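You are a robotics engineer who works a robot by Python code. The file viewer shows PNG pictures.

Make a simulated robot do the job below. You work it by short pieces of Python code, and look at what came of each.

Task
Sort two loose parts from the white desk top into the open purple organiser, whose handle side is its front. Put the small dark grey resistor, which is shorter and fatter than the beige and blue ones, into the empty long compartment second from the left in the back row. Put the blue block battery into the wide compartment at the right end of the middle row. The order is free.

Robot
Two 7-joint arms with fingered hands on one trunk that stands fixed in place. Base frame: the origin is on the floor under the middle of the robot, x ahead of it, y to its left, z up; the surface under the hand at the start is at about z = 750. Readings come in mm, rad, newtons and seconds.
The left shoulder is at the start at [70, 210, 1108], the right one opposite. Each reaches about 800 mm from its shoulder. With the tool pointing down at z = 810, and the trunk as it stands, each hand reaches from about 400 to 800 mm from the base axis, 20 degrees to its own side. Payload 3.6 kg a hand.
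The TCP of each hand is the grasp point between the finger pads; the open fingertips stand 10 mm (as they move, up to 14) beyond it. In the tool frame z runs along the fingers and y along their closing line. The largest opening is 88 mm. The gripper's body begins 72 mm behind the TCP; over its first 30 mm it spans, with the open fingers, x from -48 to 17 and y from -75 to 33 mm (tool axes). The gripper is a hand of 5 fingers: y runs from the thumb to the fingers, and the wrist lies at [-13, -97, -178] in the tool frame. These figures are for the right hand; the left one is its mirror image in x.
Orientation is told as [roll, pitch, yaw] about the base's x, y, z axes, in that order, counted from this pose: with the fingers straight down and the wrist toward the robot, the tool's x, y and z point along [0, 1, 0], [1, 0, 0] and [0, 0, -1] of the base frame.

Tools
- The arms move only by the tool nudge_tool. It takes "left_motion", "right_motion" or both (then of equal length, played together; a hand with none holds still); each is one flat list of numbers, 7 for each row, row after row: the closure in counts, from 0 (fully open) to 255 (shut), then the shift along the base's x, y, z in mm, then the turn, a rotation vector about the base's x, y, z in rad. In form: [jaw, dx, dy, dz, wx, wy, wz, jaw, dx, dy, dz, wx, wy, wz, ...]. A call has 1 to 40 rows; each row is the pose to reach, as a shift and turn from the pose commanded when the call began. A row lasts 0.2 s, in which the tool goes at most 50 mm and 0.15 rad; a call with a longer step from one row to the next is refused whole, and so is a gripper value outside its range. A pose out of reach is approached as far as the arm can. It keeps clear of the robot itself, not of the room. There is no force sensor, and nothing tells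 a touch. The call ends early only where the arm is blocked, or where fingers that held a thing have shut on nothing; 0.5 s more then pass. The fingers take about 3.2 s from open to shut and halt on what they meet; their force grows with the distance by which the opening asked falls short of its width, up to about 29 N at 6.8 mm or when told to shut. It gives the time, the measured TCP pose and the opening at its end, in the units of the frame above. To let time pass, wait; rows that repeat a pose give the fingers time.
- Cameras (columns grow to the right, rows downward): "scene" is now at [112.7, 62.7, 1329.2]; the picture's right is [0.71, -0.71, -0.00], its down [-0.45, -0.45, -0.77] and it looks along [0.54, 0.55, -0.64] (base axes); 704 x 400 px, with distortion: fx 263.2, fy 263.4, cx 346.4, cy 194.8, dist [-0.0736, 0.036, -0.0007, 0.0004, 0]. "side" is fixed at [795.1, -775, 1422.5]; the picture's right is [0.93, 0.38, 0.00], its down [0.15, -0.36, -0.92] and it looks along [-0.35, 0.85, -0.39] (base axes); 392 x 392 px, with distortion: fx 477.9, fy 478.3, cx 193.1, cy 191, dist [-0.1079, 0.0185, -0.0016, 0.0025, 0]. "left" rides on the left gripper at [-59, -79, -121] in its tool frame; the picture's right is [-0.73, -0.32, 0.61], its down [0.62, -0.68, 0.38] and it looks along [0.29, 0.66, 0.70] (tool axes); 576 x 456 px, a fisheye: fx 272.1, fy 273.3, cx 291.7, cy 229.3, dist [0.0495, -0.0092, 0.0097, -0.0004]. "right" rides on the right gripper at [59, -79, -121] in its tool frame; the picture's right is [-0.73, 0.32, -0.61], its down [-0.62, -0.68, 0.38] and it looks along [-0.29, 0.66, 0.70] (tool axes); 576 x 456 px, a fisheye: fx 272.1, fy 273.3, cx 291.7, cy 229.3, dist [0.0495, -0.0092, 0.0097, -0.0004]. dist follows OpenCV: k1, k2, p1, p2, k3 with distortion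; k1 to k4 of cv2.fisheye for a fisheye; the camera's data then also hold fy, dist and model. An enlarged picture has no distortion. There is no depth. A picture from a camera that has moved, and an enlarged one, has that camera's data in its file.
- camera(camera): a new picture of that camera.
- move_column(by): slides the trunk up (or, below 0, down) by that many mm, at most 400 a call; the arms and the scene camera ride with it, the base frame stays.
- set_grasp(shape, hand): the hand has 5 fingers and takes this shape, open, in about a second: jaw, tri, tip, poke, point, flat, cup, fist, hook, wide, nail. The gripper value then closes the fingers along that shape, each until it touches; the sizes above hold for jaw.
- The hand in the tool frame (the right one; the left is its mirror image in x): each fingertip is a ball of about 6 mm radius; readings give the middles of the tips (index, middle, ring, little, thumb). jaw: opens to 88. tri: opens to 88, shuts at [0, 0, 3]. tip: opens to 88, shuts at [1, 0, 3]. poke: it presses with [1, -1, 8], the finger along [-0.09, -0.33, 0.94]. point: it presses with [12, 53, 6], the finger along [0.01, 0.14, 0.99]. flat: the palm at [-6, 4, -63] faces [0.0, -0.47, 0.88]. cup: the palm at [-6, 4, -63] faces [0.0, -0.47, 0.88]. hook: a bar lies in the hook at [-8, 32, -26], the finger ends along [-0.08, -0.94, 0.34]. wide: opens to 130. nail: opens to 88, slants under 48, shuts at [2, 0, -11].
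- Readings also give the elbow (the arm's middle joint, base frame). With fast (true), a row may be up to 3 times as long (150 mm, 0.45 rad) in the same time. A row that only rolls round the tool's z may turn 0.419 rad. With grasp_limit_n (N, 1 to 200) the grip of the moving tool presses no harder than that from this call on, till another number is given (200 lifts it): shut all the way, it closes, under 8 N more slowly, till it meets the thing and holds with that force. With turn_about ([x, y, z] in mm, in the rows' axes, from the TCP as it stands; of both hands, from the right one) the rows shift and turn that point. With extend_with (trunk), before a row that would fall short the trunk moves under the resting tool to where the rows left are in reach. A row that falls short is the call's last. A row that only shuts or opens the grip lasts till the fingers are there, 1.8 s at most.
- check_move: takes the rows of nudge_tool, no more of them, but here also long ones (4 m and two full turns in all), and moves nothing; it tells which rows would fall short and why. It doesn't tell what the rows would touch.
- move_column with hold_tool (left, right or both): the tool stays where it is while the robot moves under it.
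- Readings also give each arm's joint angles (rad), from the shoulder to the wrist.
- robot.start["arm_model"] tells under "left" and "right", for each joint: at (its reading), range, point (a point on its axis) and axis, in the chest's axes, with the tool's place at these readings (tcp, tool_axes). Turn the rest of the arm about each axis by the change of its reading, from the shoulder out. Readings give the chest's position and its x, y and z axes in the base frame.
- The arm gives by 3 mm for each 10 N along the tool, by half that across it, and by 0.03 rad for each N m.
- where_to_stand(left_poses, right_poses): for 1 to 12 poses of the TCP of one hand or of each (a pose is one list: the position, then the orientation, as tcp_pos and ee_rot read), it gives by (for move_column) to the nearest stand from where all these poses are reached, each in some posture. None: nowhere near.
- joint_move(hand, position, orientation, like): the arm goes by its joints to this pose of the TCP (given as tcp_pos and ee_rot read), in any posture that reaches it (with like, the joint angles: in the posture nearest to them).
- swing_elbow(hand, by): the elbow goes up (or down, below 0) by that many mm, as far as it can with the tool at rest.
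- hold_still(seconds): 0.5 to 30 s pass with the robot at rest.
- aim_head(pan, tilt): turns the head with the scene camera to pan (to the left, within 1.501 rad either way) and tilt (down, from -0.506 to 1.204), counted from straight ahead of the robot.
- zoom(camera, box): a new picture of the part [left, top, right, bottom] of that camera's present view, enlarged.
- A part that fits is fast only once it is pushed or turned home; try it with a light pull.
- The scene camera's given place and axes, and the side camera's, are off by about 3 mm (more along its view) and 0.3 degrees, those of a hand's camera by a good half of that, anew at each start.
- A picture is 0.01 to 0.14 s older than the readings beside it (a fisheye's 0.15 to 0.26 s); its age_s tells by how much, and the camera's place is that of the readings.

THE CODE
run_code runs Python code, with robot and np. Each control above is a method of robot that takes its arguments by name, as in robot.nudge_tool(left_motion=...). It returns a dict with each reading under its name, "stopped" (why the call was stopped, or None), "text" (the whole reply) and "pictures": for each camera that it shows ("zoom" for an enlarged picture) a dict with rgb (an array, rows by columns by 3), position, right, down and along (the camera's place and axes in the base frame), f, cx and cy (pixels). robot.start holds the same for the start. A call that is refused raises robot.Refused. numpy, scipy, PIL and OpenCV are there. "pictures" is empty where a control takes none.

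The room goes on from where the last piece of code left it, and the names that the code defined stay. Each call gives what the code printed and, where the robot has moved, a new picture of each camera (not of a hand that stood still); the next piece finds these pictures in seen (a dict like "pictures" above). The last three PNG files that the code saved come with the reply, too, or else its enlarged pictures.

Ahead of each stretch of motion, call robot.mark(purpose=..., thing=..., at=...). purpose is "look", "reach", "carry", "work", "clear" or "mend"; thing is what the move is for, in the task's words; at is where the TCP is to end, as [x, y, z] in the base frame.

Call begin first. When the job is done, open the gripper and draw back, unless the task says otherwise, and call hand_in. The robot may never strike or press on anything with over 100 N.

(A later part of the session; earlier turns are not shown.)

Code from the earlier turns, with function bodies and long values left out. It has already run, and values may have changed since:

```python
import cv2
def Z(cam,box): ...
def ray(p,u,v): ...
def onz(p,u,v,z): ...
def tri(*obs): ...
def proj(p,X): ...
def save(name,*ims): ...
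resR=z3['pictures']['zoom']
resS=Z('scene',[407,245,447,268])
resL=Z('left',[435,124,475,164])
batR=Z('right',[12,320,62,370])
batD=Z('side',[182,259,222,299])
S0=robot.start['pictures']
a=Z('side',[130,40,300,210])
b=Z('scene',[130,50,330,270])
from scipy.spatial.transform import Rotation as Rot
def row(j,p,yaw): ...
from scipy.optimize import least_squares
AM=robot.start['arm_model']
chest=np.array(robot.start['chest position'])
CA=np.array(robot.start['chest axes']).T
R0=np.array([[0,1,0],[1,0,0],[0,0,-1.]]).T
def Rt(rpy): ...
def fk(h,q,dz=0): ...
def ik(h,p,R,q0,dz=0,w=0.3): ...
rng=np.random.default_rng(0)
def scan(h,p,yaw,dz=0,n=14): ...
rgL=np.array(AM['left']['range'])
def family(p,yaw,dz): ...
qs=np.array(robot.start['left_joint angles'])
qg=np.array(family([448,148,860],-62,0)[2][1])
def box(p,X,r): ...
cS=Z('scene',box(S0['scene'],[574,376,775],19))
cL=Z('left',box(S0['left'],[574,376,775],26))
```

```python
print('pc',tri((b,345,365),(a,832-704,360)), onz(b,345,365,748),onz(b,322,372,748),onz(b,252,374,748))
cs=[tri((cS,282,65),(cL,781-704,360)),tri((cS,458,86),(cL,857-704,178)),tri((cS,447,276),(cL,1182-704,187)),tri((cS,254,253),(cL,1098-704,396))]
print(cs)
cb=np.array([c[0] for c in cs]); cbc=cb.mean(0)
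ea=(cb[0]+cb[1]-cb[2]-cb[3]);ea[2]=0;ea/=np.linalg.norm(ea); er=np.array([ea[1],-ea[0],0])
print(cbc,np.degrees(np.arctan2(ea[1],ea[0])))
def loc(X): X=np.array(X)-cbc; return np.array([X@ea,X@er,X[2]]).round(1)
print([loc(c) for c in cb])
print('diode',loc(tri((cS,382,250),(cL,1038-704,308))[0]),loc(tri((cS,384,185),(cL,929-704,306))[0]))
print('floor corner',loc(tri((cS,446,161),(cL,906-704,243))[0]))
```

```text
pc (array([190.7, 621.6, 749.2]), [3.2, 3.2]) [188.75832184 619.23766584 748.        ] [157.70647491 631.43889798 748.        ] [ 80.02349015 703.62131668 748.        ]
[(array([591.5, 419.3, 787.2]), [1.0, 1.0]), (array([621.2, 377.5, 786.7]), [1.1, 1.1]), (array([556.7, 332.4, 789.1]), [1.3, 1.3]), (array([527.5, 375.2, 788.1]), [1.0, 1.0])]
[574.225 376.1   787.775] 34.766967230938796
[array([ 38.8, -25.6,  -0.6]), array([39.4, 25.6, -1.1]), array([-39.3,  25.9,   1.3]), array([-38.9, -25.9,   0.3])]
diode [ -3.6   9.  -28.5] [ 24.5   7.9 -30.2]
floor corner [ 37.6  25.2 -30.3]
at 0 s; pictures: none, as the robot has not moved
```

```python
def show(r):
    print({k:r[k] for k in r if k in('t','stopped','chest position') or k.startswith('left_')})
robot.mark(purpose='reach',thing='blue block battery',at=[446,147.5,783])
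r=robot.set_grasp(shape='tri',hand='left'); show(r)
r=robot.joint_move(hand='left',position=[446.2,147.7,840],orientation=[0,0,float(np.radians(-63.1))],like=[1.5,1.07,-1.8,2.06,1.48,-0.69,-0.1]); show(r); print(r['text'][:300])
```

```text
{'stopped': None, 't': 0.9, 'left_tcp_pos': [326.0, 488.5, 1097.9], 'left_ee_rot': [-0.003, 0.003, 0.003], 'left_width': 86.4, 'left_shape': 'tri', 'left_fingertips': [[-7.9, 49.2, 1.5], [7.3, 50.0, 2.8], [21.5, -6.9, -42.0], [31.6, -7.2, -47.5], [0.1, -50.1, 1.5]], 'left_joint angles': [1.065, 2.162, -0.747, 2.011, 1.986, -1.147, 0.012], 'left_elbow': [-56.5, 475.5, 1202.0], 'chest position': [1.8, 0.9, 1107.8]}
{'stopped': None, 't': 3.9, 'left_tcp_pos': [447.4, 147.5, 840.0], 'left_ee_rot': [-0.003, 0.003, -1.099], 'left_width': 86.4, 'left_shape': 'tri', 'left_fingertips': [[-7.9, 49.2, 1.5], [7.3, 50.0, 2.8], [21.5, -6.0, -46.2], [30.7, -7.2, -52.3], [0.1, -50.1, 1.5]], 'left_joint angles': [1.447, 1.077, -1.723, 2.077, 1.459, -0.731, -0.113], 'left_elbow': [240.9, 465.3, 1080.4], 'chest position': [3.9, -0.3, 1108.1]}
t: 3.9
left_tcp_pos: [447.4, 147.5, 840.0]
left_ee_rot: [-0.003, 0.003, -1.099]
left_width: 86.4
left_shape: tri
left_fingertips: [[-7.9, 49.2, 1.5], [7.3, 50.0, 2.8], [21.5, -6.0, -46.2], [30.7, -7.2, -52.3], [0.1, -50.1, 1.5]]
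left_joint angles: [1.447, 1.077, -1.723, 2.077, 1.459, -0.731, -0.113]
at 4 s; pictures: scene, left, side
```

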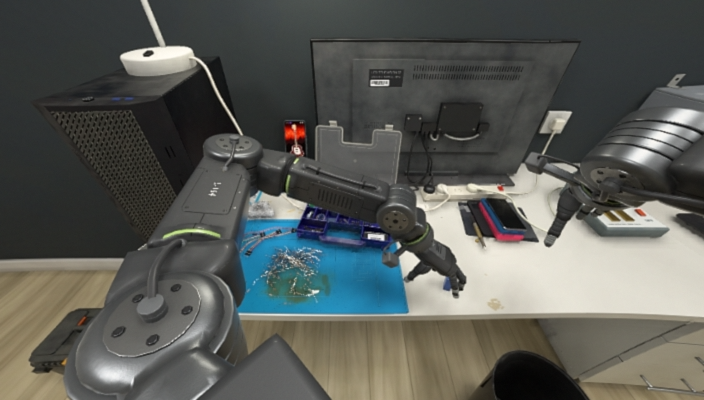

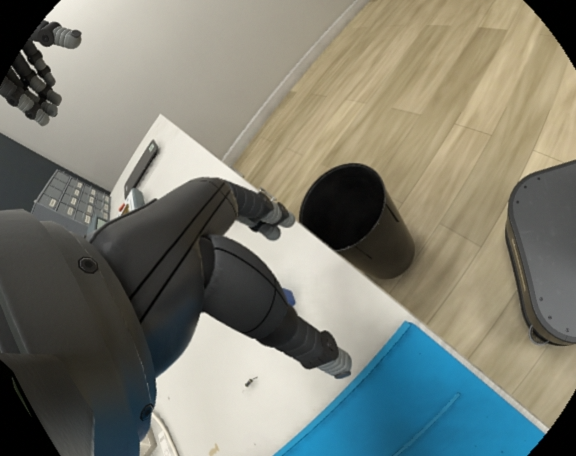

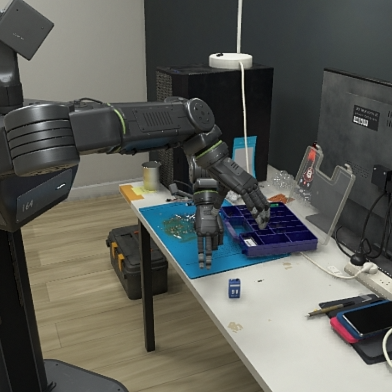

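```python
S1=dict(seen)
bS=Z('scene',[427,270,475,298]); bD=Z('side',[214,268,254,308]); bL=Z('left',[258,268,318,328]); bR0=robot.camera(camera='right')['pictures']['right']
X=onz(S1['side'],234,288,772); print(X)
bR=Z('right',box(bR0,X,28))
rL=Z('left',[231,362,271,402])
save('a.png',bS,bD); save('b.png',bL,bR); save('c.png',bR0,rL)
```

```text
[527.5546733 130.8208792 772.       ]
at 4 s; pictures: a.png, b.png, c.png
```

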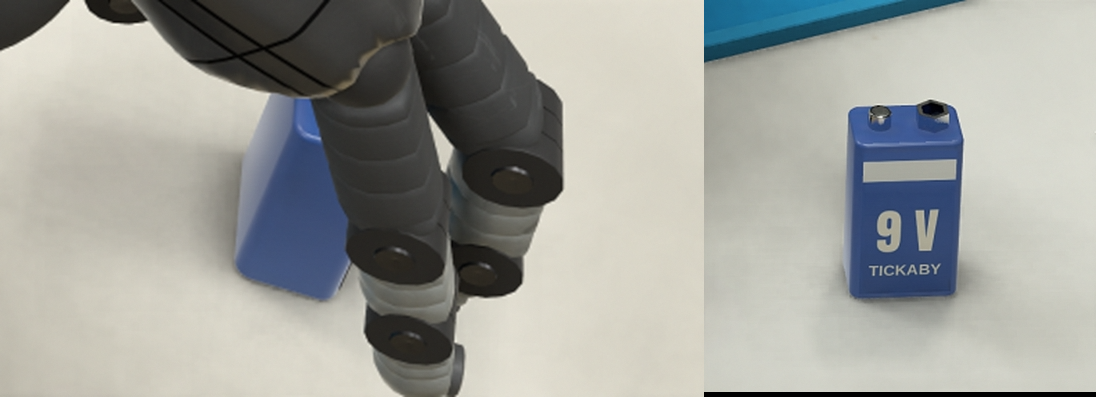

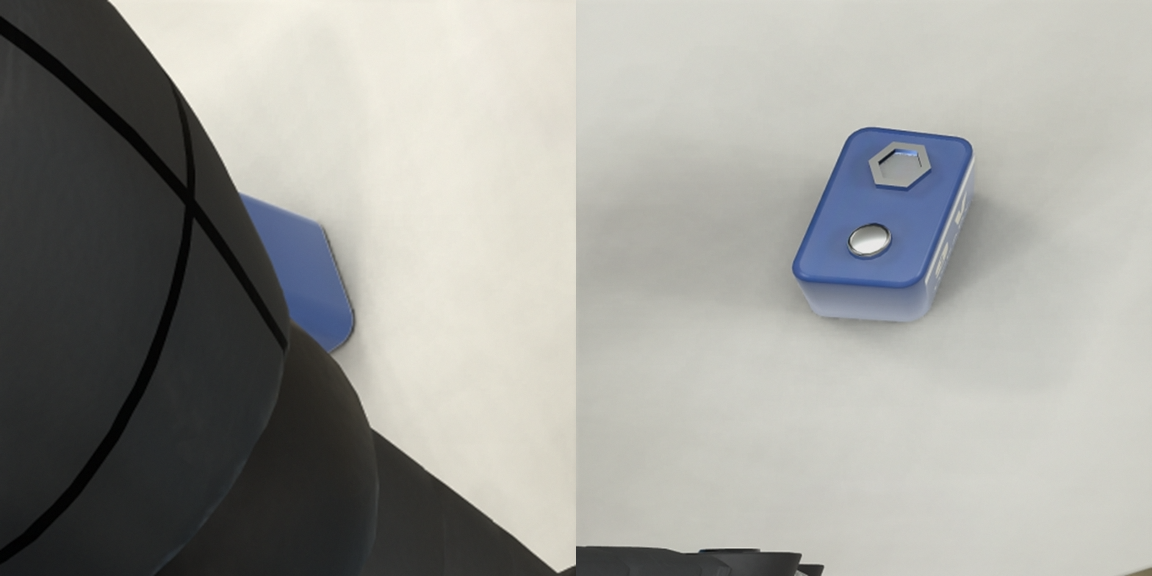

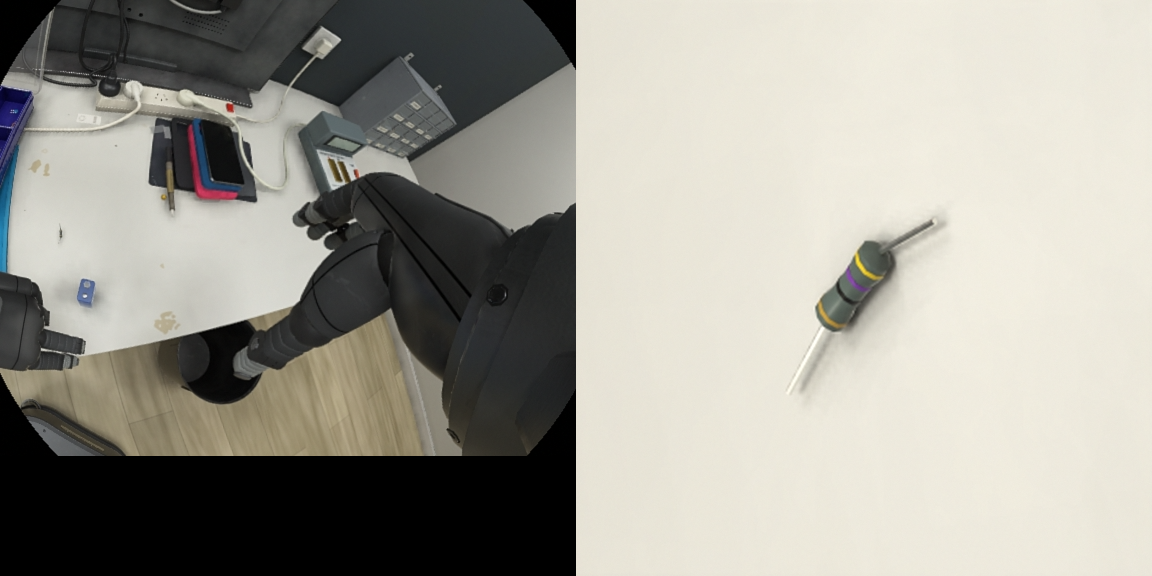

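```python
print(onz(batR,849-576,312,796.4),onz(batR,889-576,233,796.4))
A=onz(bR,869-576,240,796.4);B=onz(bR,899-576,165,796.4);print(A,B,(A+B)/2,np.degrees(np.arctan2(*(B-A)[[1,0]])))
cn=[onz(bR,u-576,v,793) for u,v in [(849,125),(980,141),(919,290),(786,279)]]; print(np.round(cn,1),np.mean(cn,0))
print(np.degrees(np.arctan2(*(cn[0]-cn[3])[[1,0]])),np.degrees(np.arctan2(*(cn[1]-cn[2])[[1,0]])))
print('L base',onz(bL,322,222,748),onz(bL,361,330,748))
print('S base',onz(bS,232,272,748),onz(bS,330,305,748))
print('side',tri((bR,869-576,240),(bD,880-704,111)),tri((batR,849-576,312),(batD,879-704,104)))
print('res',tri((resS,348,205),(resL,972-704,298),(resR,328,280),(rL,852-576,286)),tri((resL,972-704,298),(resR,328,280),(rL,852-576,286)),onz(rL,852-576,286,750))
print(tri((resL,894-704,320),(resR,316,221),(rL,789-576,392)),tri((resL,1047-704,302),(resR,306,340),(rL,937-576,221)))
```

```text
[440.79591726 145.3083478  796.4       ] [452.36247006 151.18134399 796.4       ]
[526.66263182 134.21446763 796.4       ] [538.32899739 139.86434572 796.4       ] [532.49581461 137.03940668 796.4       ] 25.84033896294107
[[540.4 150.8 793. ]
 [548.2 134.1 793. ]
 [524.1 123.2 793. ]
 [516.8 139.2 793. ]] [532.38023017 136.82082367 793.        ]
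26.35046685798437 24.442311383149814
L base [524.91179478 123.19374203 748.        ] [518.24909919 137.19705975 748.        ]
S base [519.33203468 137.2293967  748.        ] [525.86335462 121.67187148 748.        ]
side (array([524.2, 133.3, 794.3]), [2.9, 2.9]) (array([437.9, 145.3, 792.5]), [2.5, 2.5])
res (array([574. , 219.6, 750.1]), [1.7, 1.7, 1.7, 1.2]) (array([573.5, 220.1, 750.3]), [1.3, 1.1, 1.8]) [574.88993779 218.55227365 750.        ]
(array([582.7, 231.7, 749.7]), [1.5, 1.3, 2.0]) (array([561.4, 212.8, 749.4]), [1.5, 1.2, 2.0])
at 4 s; pictures: none, as the robot has not moved
```

```python
def bez(P,t):
    P=[np.array(p,float) for p in P]
    while len(P)>1: P=[a*(1-t)+b*t for a,b in zip(P[:-1],P[1:])]
    return P[0]
def path(wps,n,rad=30):
    # wps: [x,y,z,yaw_deg]; rounded corners, eased timing
    W=[np.array(w,float) for w in wps];pts=[W[0]]
    for a,b_,c in zip(W[:-2],W[1:-1],W[2:]):
        la=np.linalg.norm((a-b_)[:3]);lc=np.linalg.norm((c-b_)[:3])
        p=b_+(a-b_)*min(rad/la,.5);q=b_+(c-b_)*min(rad/lc,.5)
        pts+=[bez([p,b_,q],t) for t in np.linspace(0,1,12)]
    pts.append(W[-1]);pts=np.array(pts)
    d=np.diff(pts,axis=0)*[1,1,1.6,2.5]
    s=np.r_[0,np.cumsum(np.linalg.norm(d,axis=1)+1e-9)]
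    u=(1-np.cos(np.linspace(0,np.pi,n+1)[1:]))/2
    return np.stack([np.interp(u*s[-1],s,pts[:,k]) for k in range(4)],1)
def cur(): return np.array([*r['left_tcp_pos'],np.degrees(r['left_ee_rot'][2])])
def rows(P,j):
    c=cur();J=np.broadcast_to(j,len(P));m=[]
    for p,jj in zip(P,J): m+=[float(jj),*map(float,(p-c)[:3]),0.,0.,float(np.radians(p[3]-c[3]))]
    return m
robot.mark(purpose='reach',thing='blue block battery',at=[533.2,136.4,784])
m=rows(path([cur(),[533.2,136.4,828,-64.3],[533.2,136.4,784,-64.3]],9),115)
t=robot.check_move(left_motion=m)['text'];print(t)
if 'fall short' not in t or 'no row' in t:
    r=robot.nudge_tool(left_motion=m);show(r)
    gR=Z('right',box(bR0,[533,136,790],40)); L=robot.camera(camera='left')['pictures']['left']; gL=Z('left',box(L,[533,136,780],70)); gD=Z('side',[204,250,264,310])
    save('a.png',gR,gL,gD)
```

```text
every row is in reach
left fingertips at the last pose, as now bent (base frame): [[547.0, 89.0, 782.0], [560.0, 95.0, 781.0], [548.0, 151.0, 830.0], [557.0, 156.0, 836.0], [510.0, 182.0, 783.0]]
{'stopped': None, 't': 6.1, 'left_tcp_pos': [534.2, 135.9, 783.9], 'left_ee_rot': [-0.005, -0.003, -1.121], 'left_width': 48.6, 'left_shape': 'tri', 'left_fingertips': [[-6.7, 29.0, 4.6], [7.4, 30.2, 3.2], [21.5, -6.0, -46.2], [30.1, -7.1, -51.7], [0.2, -31.0, 2.9]], 'left_joint angles': [1.349, 0.827, -1.709, 1.63, 1.672, -0.672, -0.443], 'left_elbow': [291.5, 418.4, 1052.8], 'chest position': [4.0, 0.5, 1105.3]}
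at 6 s; pictures: scene, left, side, a.png
```

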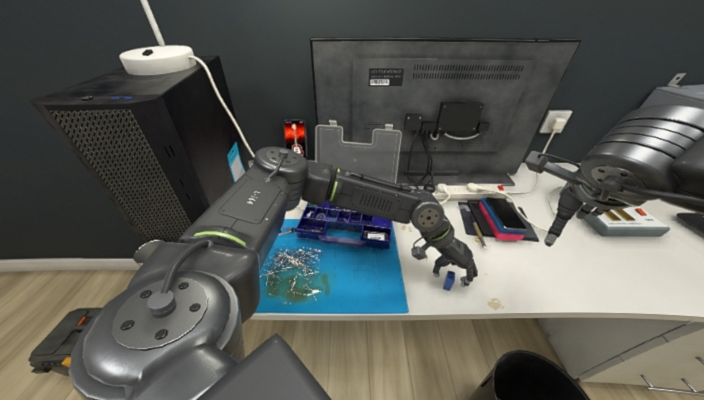

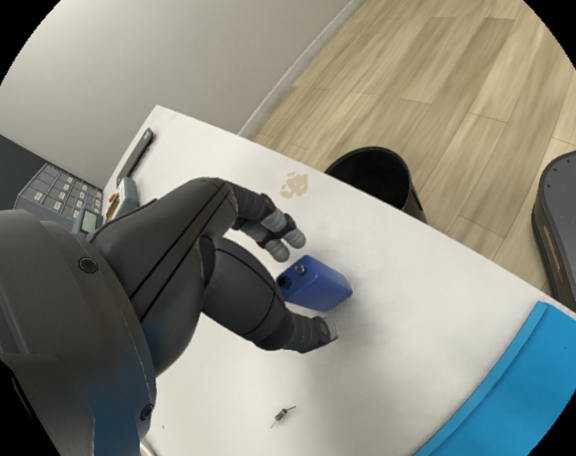

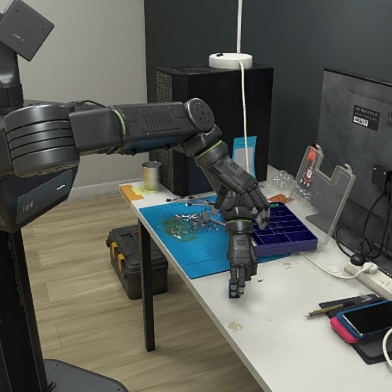

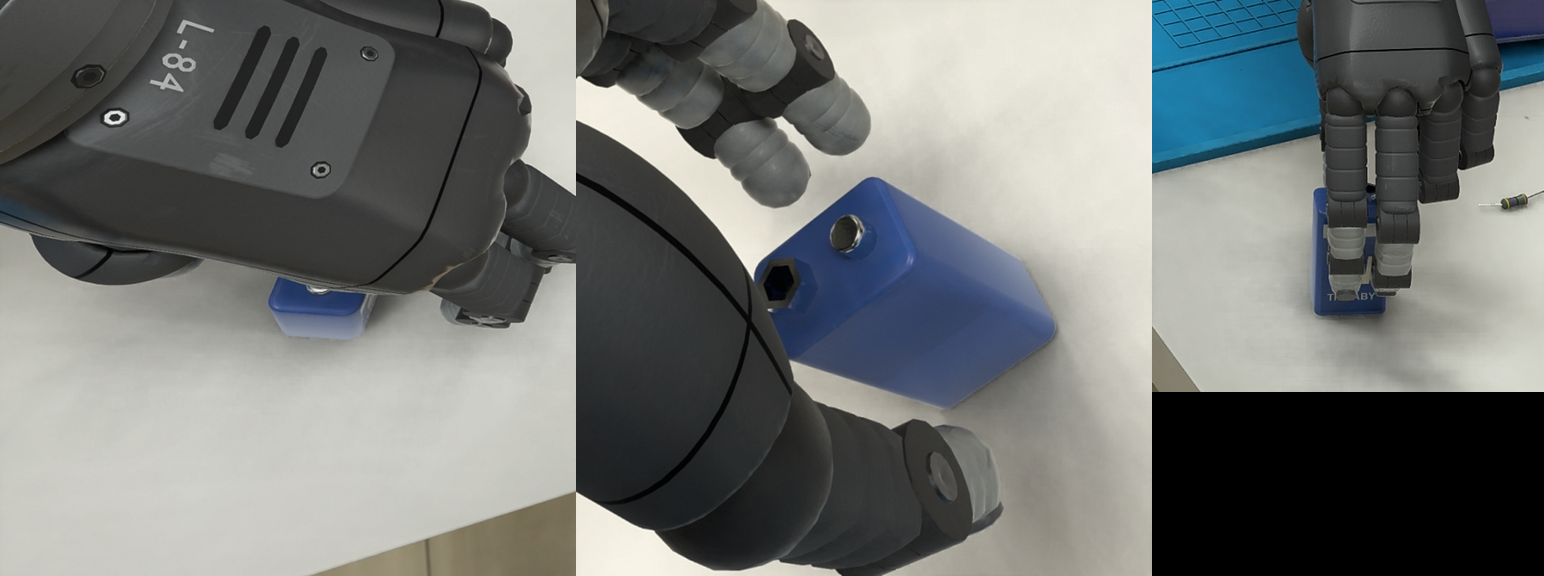

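```python
def T2B(x): return np.array(r['left_tcp_pos'])+np.array(x)@Rt(r['left_ee_rot']).T
def B2T(X): return ((np.array(X)-r['left_tcp_pos'])@Rt(r['left_ee_rot'])).round(1)
def over(p,pts,rad=6):
    im=p['rgb'].copy()
    for X in np.atleast_2d(pts):
        u,v=proj(p,X)[0];d=(X-p['position'])@p['along']
        cv2.circle(im,(int(round(u)),int(round(v))),max(2,int(rad*p['f']/d)),(255,0,0),1); cv2.circle(im,(int(round(u)),int(round(v))),1,(255,0,0),-1)
    return im
tips=T2B(r['left_fingertips'])[[0,1,4]]
save('a.png',over(gR,tips),over(gL,tips),over(gD,tips))
for o in [((gL,846-576,233),(bR,869-576,240)),((gL,778-576,284),(bR,899-576,165))]:
    X,e=tri(*o);print(X,e,B2T(X),B2T(onz(*o[0],796.4)))
print(B2T(onz(gL,1027-576,262,748)),B2T(onz(gL,1061-576,333,748)),B2T(onz(gL,947-576,409,748)))
```

```text
[526.9 134.6 792.7] [0.3, 0.3] [-7.2 -2.  -8.8] [ -9.2  -4.5 -12.5]
[538.6 140.2 793. ] [0.3, 0.3] [ 5.8 -1.9 -9.1] [  3.4  -4.2 -12.5]
[-15.4   1.8  36. ] [-14.4 -11.9  35.9] [  9.4 -11.5  35.8]
at 6 s; pictures: a.png
```

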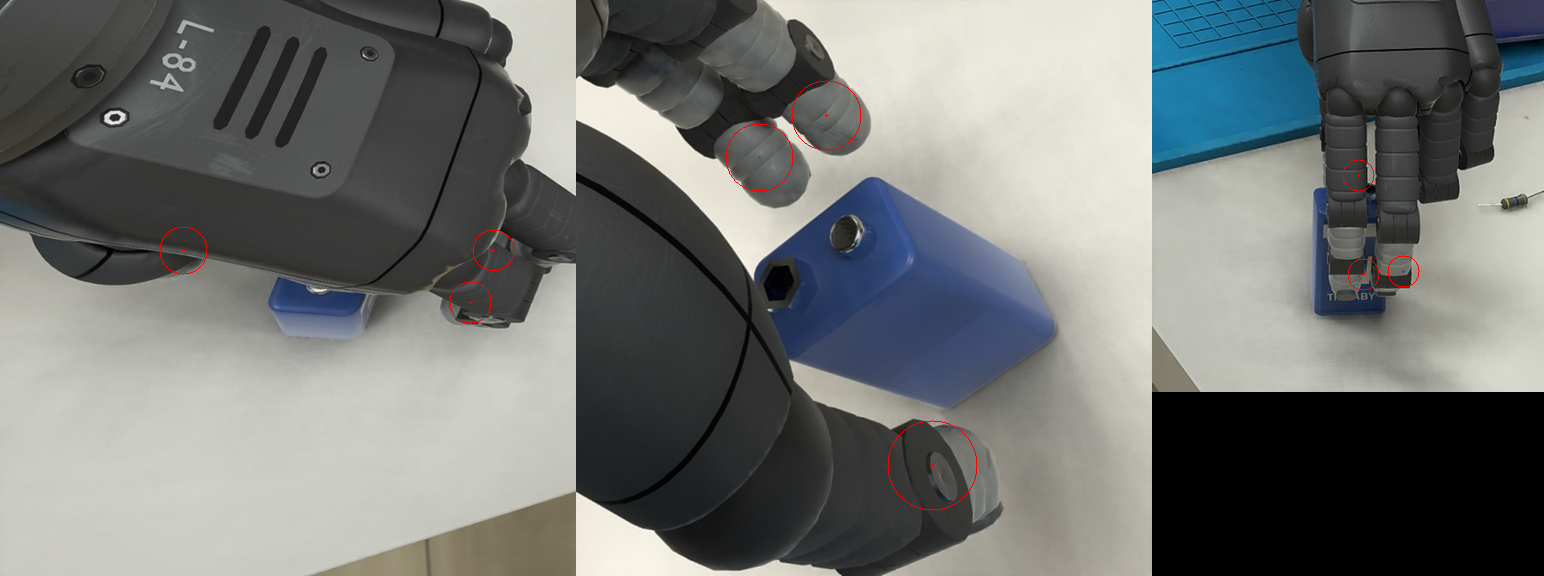

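```python
rL2=Z('left',[258,391,308,441]); fullL2=L
r=robot.nudge_tool(left_motion=[255,-1.4,.9,0,0,0,0]*2,grasp_limit_n=10);show(r)
if 12<r['left_width']<21:
    robot.mark(purpose='carry',thing='blue block battery',at=[573.2,386.3,793])
    tgt=cbc+ea*5-er*9.2; print(tgt)
    c=cur()
    P=path([c,[c[0],c[1],850,c[3]],[tgt[0],tgt[1],850,34.8]],22,rad=40)
    m=rows(P,255); print(np.abs(np.diff(P,axis=0)).max(0))
    print(robot.check_move(left_motion=m)['text'])
gL=Z('left',box(L,[533,136,780],70)); save('a.png',over(gL,T2B(r['left_fingertips'])[[0,1,4]]),rL2)
```

```text
{'stopped': None, 't': 7.1, 'left_tcp_pos': [531.7, 137.7, 784.8], 'left_ee_rot': [-0.005, -0.003, -1.121], 'left_width': 25.7, 'left_shape': 'tri', 'left_fingertips': [[-7.1, 18.2, 3.3], [6.7, 17.8, 2.7], [21.5, -6.0, -46.2], [30.1, -7.1, -51.7], [-0.2, -22.1, 2.9]], 'left_joint angles': [1.349, 0.833, -1.71, 1.639, 1.667, -0.67, -0.438], 'left_elbow': [291.0, 417.1, 1050.1], 'chest position': [4.0, 0.5, 1105.3]}
at 7 s; pictures: scene, left, side, a.png
```

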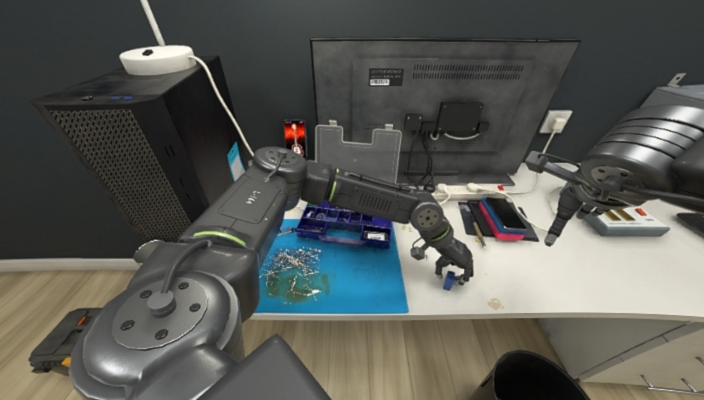

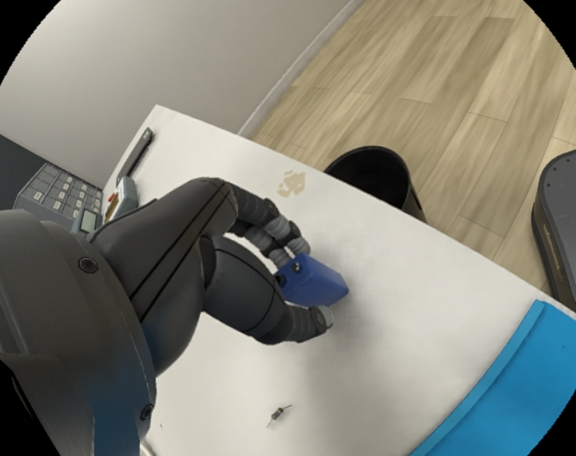

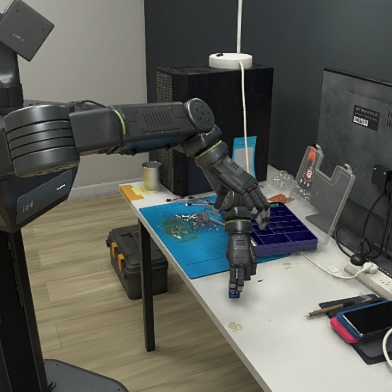

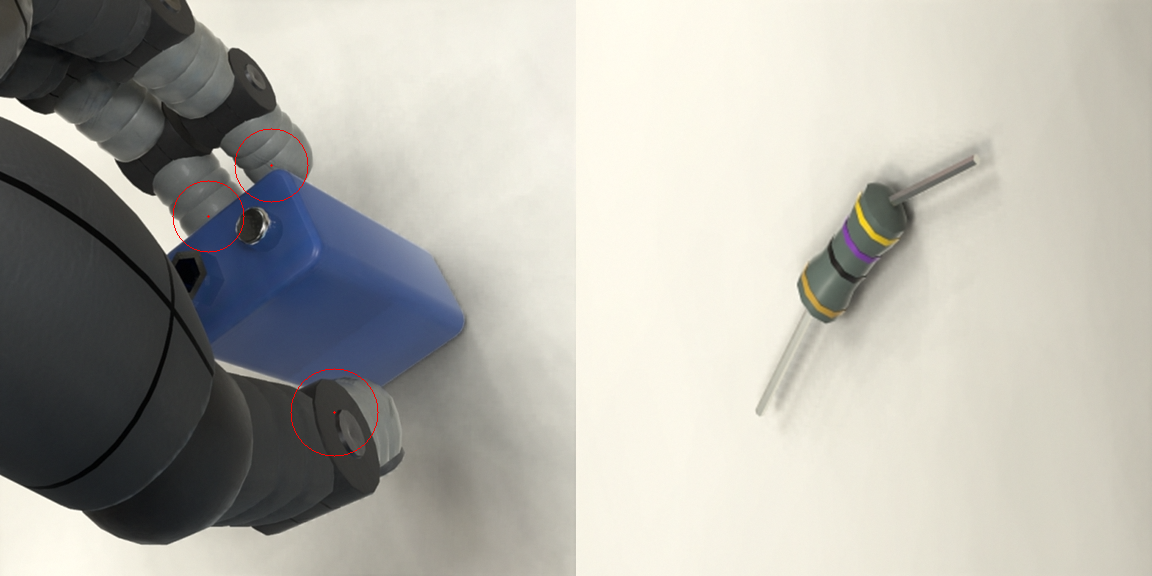

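```python
q=robot.camera(camera='left'); print(q['text'])
gL=Z('left',box(L,[533,136,780],70)); gD=Z('side',[204,250,264,310]); gS=Z('scene',[420,258,484,298]); save('a.png',gL,gD,gS)
```

```text
taken
at 7 s; pictures: a.png
```

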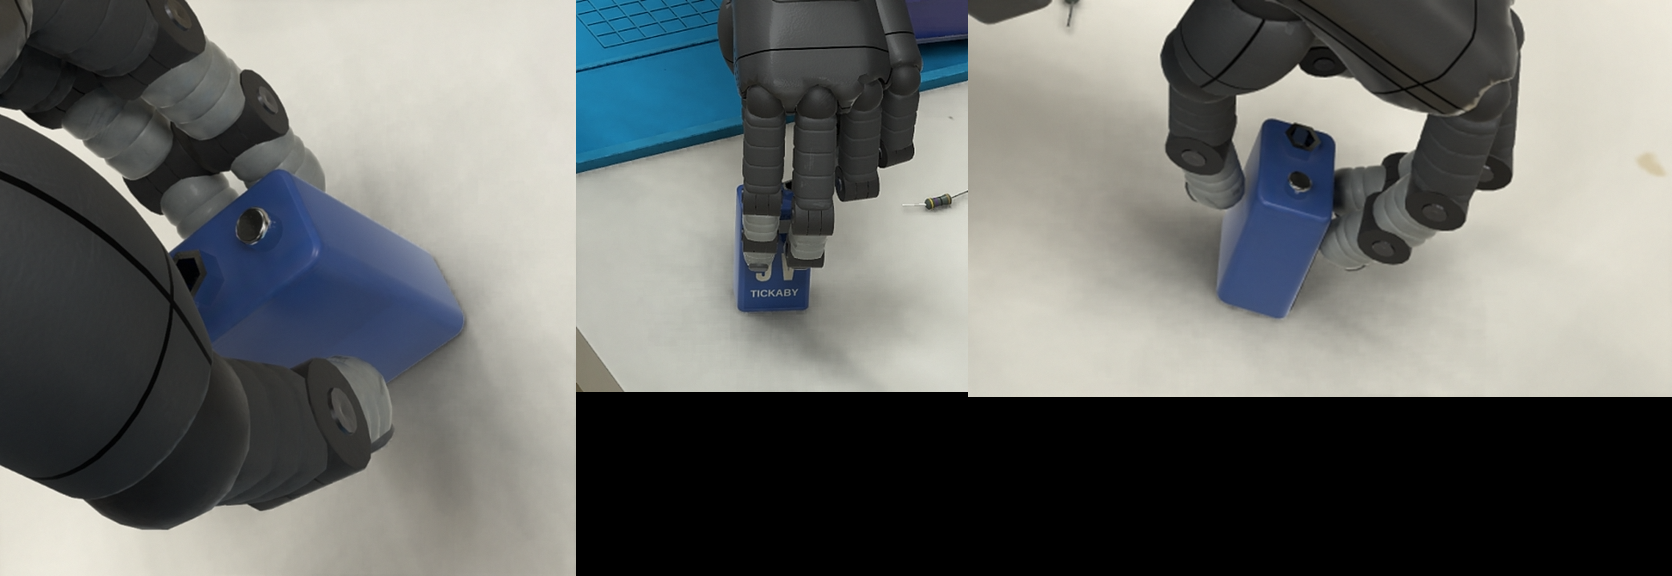

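```python
grip0=gL; zpick=r['left_tcp_pos'][2]
tgt=cbc+ea*5-er*9.2; print(tgt)
robot.mark(purpose='carry',thing='blue block battery',at=[float(tgt[0]),float(tgt[1]),794])
c=cur()
P=path([c,[c[0],c[1],845,c[3]],[tgt[0],tgt[1],845,34.8]],23,rad=30)
m=rows(P,255); print(np.abs(np.diff(P,axis=0)).max(0))
t=robot.check_move(left_motion=m)['text'];print(t)
if 'every row' in t:
    r=robot.nudge_tool(left_motion=m);show(r)
    L=robot.camera(camera='left')['pictures']['left']
    gL=Z('left',box(L,T2B([0,0,35]),85)); gD=Z('side',box(S0['side'],[574,380,800],33)); gS=Z('scene',box(S0['scene'],[574,380,800],25)); gR=Z('right',[0,70,70,180])
    save('a.png',gL,gD);save('b.png',gS,gR)
```

```text
[573.08618202 386.50879886 787.775     ]
[ 3.45846589 20.79188518 12.46253985  8.27539316]
every row is in reach
left fingertips at the last pose, as now bent (base frame): [[587.0, 388.0, 840.0], [579.0, 399.0, 840.0], [555.0, 400.0, 890.0], [549.0, 407.0, 896.0], [558.0, 377.0, 841.0]]
{'stopped': None, 't': 12.5, 'left_tcp_pos': [572.7, 386.5, 843.5], 'left_ee_rot': [-0.002, 0.002, 0.604], 'left_width': 12.8, 'left_shape': 'tri', 'left_fingertips': [[-6.6, 10.3, 2.2], [7.2, 11.1, 2.8], [21.3, -5.0, -54.5], [30.4, -4.9, -59.2], [-0.2, -14.4, 2.9]], 'left_joint angles': [1.443, 1.119, -1.665, 1.691, 0.841, -1.18, 1.384], 'left_elbow': [228.7, 473.3, 1083.0], 'chest position': [3.4, 1.3, 1107.4]}
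at 13 s; pictures: scene, left, side, a.png, b.png
```

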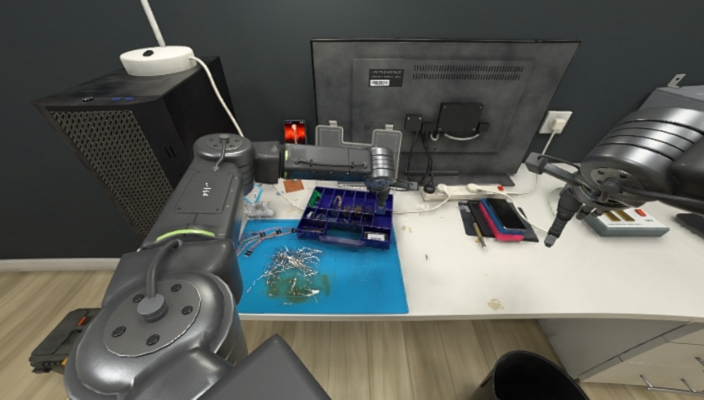

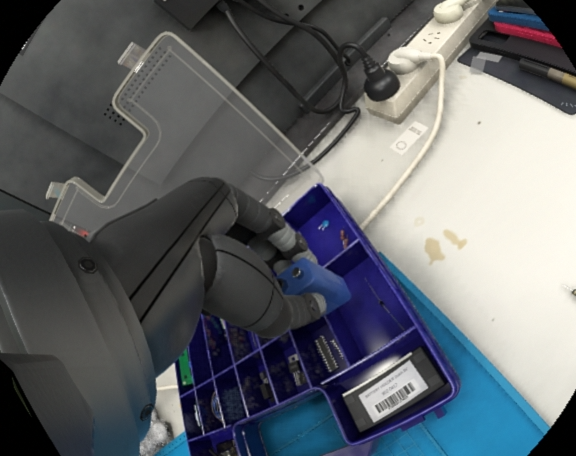

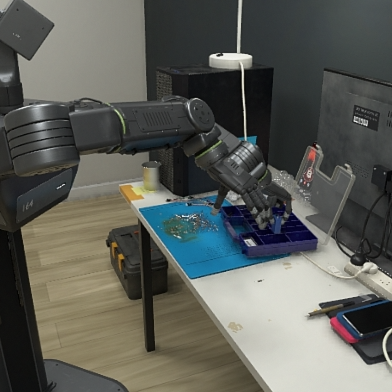

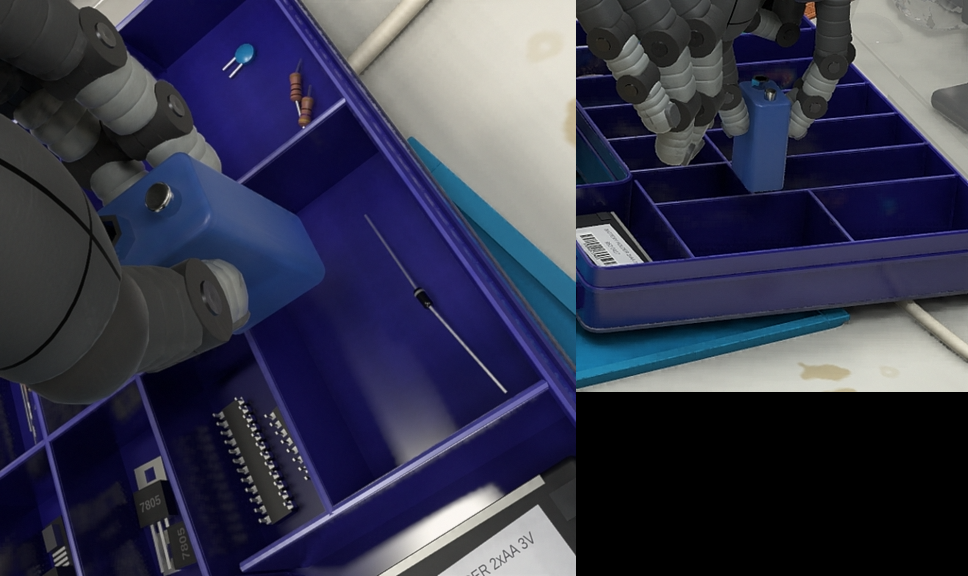

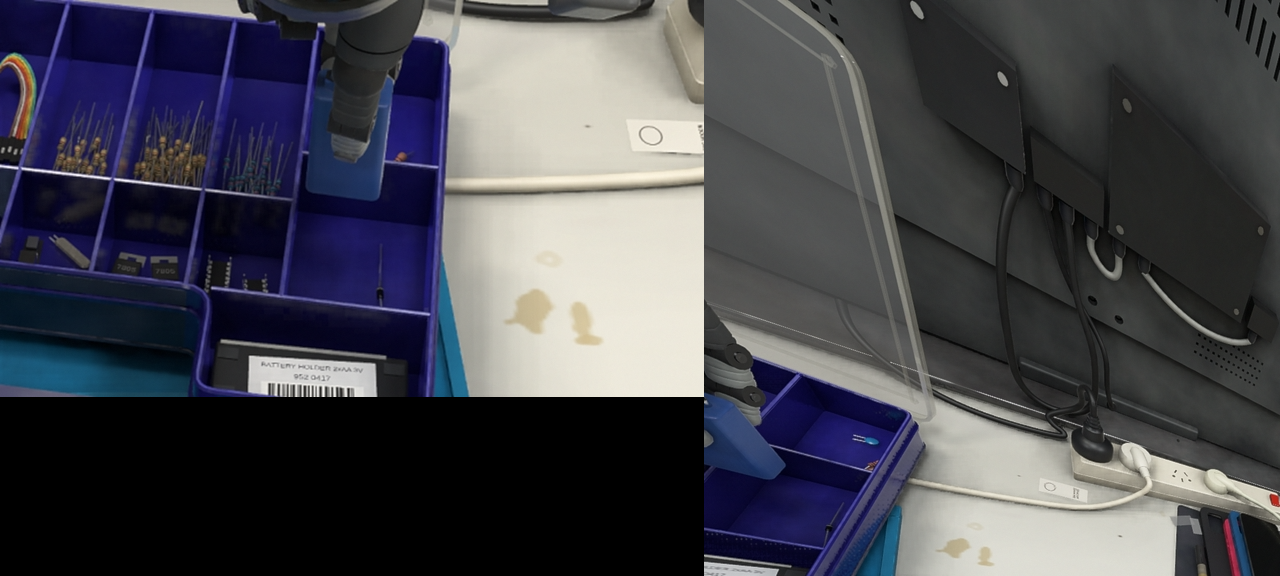

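```python
zb=r['left_tcp_pos'][2]-(zpick-748)
print('S bat',loc(onz(gS,305,192,zb)),loc(onz(gS,381,201,zb)))
print('S wall',loc(onz(gS,295,201,787.8)),loc(onz(gS,283,295,787.8)),'diode',loc(onz(gS,380,295,759)),loc(onz(gS,380,244,758)))
print('L bat',loc(onz(gL,297,214,zb)),loc(onz(gL,329,277,zb)))
print('L wall',loc(onz(gL,331,514,787.8)),loc(onz(gL,247,335,787.8)),'diode',loc(onz(gL,422,298,759)),loc(onz(gL,365,214,758)))
print(loc(tri((gL,331,514),(cL,1098-704,396))[0]),loc(tri((gL,422,298),(cL,1038-704,308))[0]),loc(tri((gL,329,277),(gS,381,201),(gR,766-704,480))[0]),zb-cbc[2])
hovL=gL;hovS=gS
```

```text
S bat [ -2.6 -21.7  18.9] [-2.4  5.8 18.9]
S wall [ 12.  -25.5   0. ] [-37.  -24.9   0. ] diode [ -2.9   9.8 -28.8] [ 25.2   8.  -29.8]
L bat [ 9.9  1.6 18.9] [-6.3  0.9 18.9]
L wall [-40.8 -29.8   0. ] [  1.6 -30.3   0. ] diode [ -4.1   5.4 -28.8] [ 23.6   4.4 -29.8]
[-41.4 -28.3   3.6] [ -5.9   6.3 -25.2] [-11.8   4.6  29.7] 18.925000000000068
at 13 s; pictures: none, as the robot has not moved
```

```python
h2=Z('left',[330,190,480,340]); save('a.png',h2,cL)
```

```text
at 13 s; pictures: a.png
```

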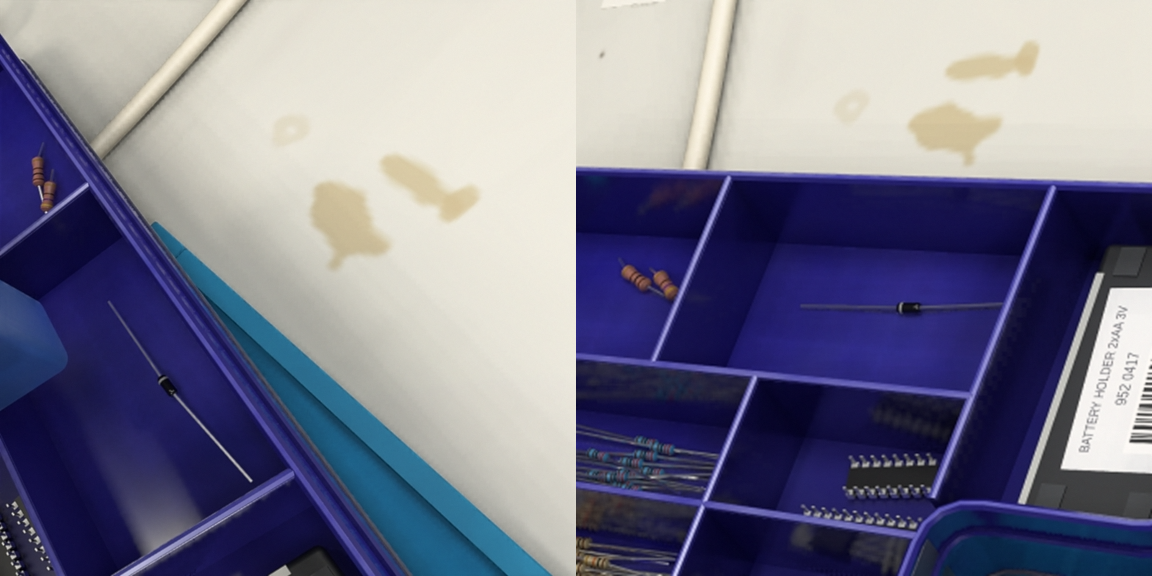

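```python
F={'ring':[(h2,291,130),(cL,851-576,106),(cS,604,205)],'tail':[(h2,334,264),(cL,968-576,160),(cS,551,287)],'diode':[(h2,167,385),(cL,909-576,308),(cS,382,250)],'lead':[(h2,109,301),(cL,801-576,306),(cS,384,185)],'corner':[(h2,126,235),(cL,778-576,243),(cS,446,161)],'rim':[(h2,292,474),(cL,1054-576,187),(cS,447,276)]}
for k,o in F.items(): print(k,tri(o[0],o[1]),tri(o[1],o[2]),tri(*o))
```

```text
ring (array([644. , 340. , 749.7]), [0.2, 0.2]) (array([649.1, 338.8, 745.3]), [1.2, 1.2]) (array([646.3, 339.2, 747.8]), [1.8, 0.7, 2.3])
tail (array([606.4, 331.7, 749.6]), [0.2, 0.2]) (array([610.9, 330.4, 745.3]), [1.1, 1.1]) (array([608.1, 330.8, 748.1]), [1.7, 0.7, 2.3])
diode (array([573.3, 367.7, 762.4]), [0.3, 0.3]) (array([576.7, 366.8, 759.1]), [1.1, 1.1]) (array([574.2, 366.9, 762. ]), [1.3, 0.9, 2.0])
lead (array([594.9, 384.3, 761. ]), [0.2, 0.2]) (array([598.8, 383.6, 757.6]), [1.2, 1.2]) (array([595.9, 383.5, 760.9]), [1.3, 1.0, 2.2])
corner (array([611.6, 378.2, 765.5]), [0.3, 0.3]) (array([619.5, 376.9, 757.5]), [1.5, 1.5]) (array([613.9, 376.9, 763.5]), [2.7, 1.2, 3.7])
rim (array([553.6, 333.4, 791.6]), [0.2, 0.2]) (array([556.7, 332.4, 789.1]), [1.3, 1.3]) (array([554.4, 332.6, 791.7]), [1.2, 1.0, 2.1])
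at 13 s; pictures: none, as the robot has not moved
```

```python
c=cur()
r=robot.nudge_tool(left_motion=rows(path([c,[c[0],c[1],795.0,c[3]]],8),255));show(r)
L=robot.camera(camera='left')['pictures']['left']
gL=Z('left',box(L,T2B([0,0,35]),85)); gD=Z('side',box(S0['side'],[574,380,800],33)); gS=Z('scene',box(S0['scene'],[574,380,800],25))
save('a.png',gL,gD,gS)
```

```text
{'stopped': None, 't': 14.6, 'left_tcp_pos': [573.2, 387.2, 795.3], 'left_ee_rot': [-0.002, 0.002, 0.604], 'left_width': 12.8, 'left_shape': 'tri', 'left_fingertips': [[-7.5, 11.3, 4.0], [7.2, 11.1, 2.8], [21.4, -3.9, -54.4], [30.4, -4.9, -59.2], [-0.8, -15.0, 1.6]], 'left_joint angles': [1.37, 1.079, -1.717, 1.63, 0.771, -1.086, 1.459], 'left_elbow': [235.4, 470.9, 1068.9], 'chest position': [3.4, 1.3, 1107.4]}
at 15 s; pictures: scene, left, side, a.png
```

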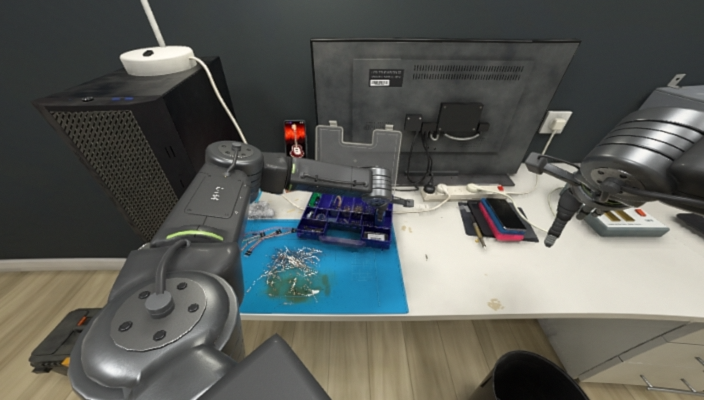

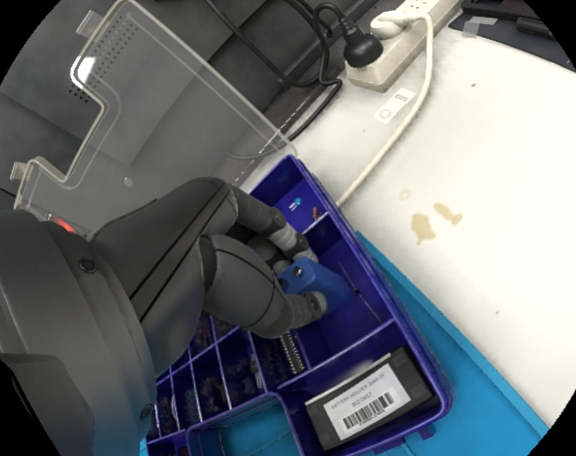

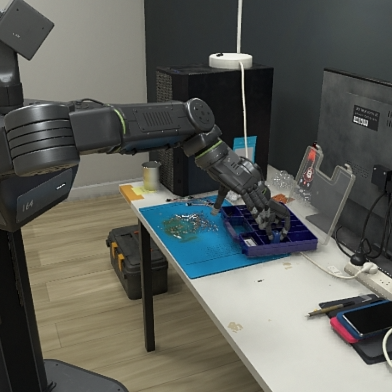

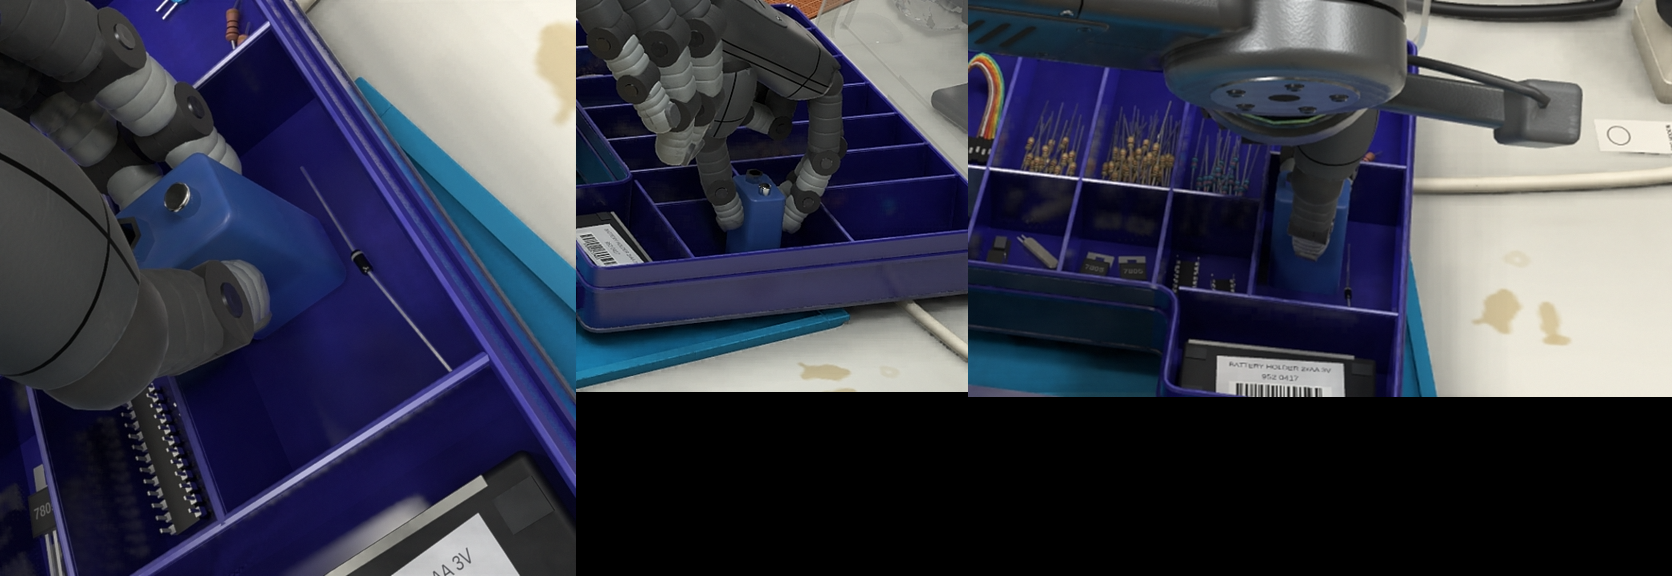

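```python
c=cur()
robot.mark(purpose='clear',thing='blue block battery',at=[float(c[0]),float(c[1]),845])
r=robot.nudge_tool(left_motion=[172,0,0,0,0,0,0]+rows(path([c,[c[0],c[1],845,c[3]]],6),172));show(r)
L=robot.camera(camera='left')['pictures']['left']
gL=Z('left',box(L,T2B([0,0,35]),85)); gD=Z('side',box(S0['side'],[574,380,800],33)); gS=Z('scene',box(S0['scene'],[574,380,800],25))
save('a.png',gL,gD,gS)
robot.mark(purpose='reach',thing='small dark grey resistor',at=[574,220,745])
r=robot.set_grasp(shape='nail',hand='left');show(r)
```

```text
{'stopped': None, 't': 17.3, 'left_tcp_pos': [571.4, 386.4, 844.6], 'left_ee_rot': [-0.002, 0.002, 0.604], 'left_width': 29.0, 'left_shape': 'tri', 'left_fingertips': [[-7.2, 20.1, 4.0], [7.0, 20.5, 2.6], [20.7, -6.7, -47.6], [31.3, -6.8, -52.3], [0.1, -21.5, 1.9]], 'left_joint angles': [1.442, 1.119, -1.663, 1.691, 0.841, -1.18, 1.384], 'left_elbow': [224.4, 475.0, 1086.9], 'chest position': [3.3, 1.3, 1107.4]}
{'stopped': None, 't': 18.2, 'left_tcp_pos': [571.4, 386.7, 844.6], 'left_ee_rot': [-0.002, 0.002, 0.604], 'left_width': 76.7, 'left_shape': 'nail', 'left_fingertips': [[-0.7, 48.3, 1.9], [7.0, -3.4, -36.8], [20.7, -6.7, -47.6], [31.3, -6.8, -52.3], [-0.1, -49.0, 0.4]], 'left_joint angles': [1.443, 1.119, -1.663, 1.691, 0.841, -1.18, 1.382], 'left_elbow': [224.4, 475.0, 1086.9], 'chest position': [3.3, 1.3, 1107.4]}
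at 18 s; pictures: scene, left, side, a.png
```

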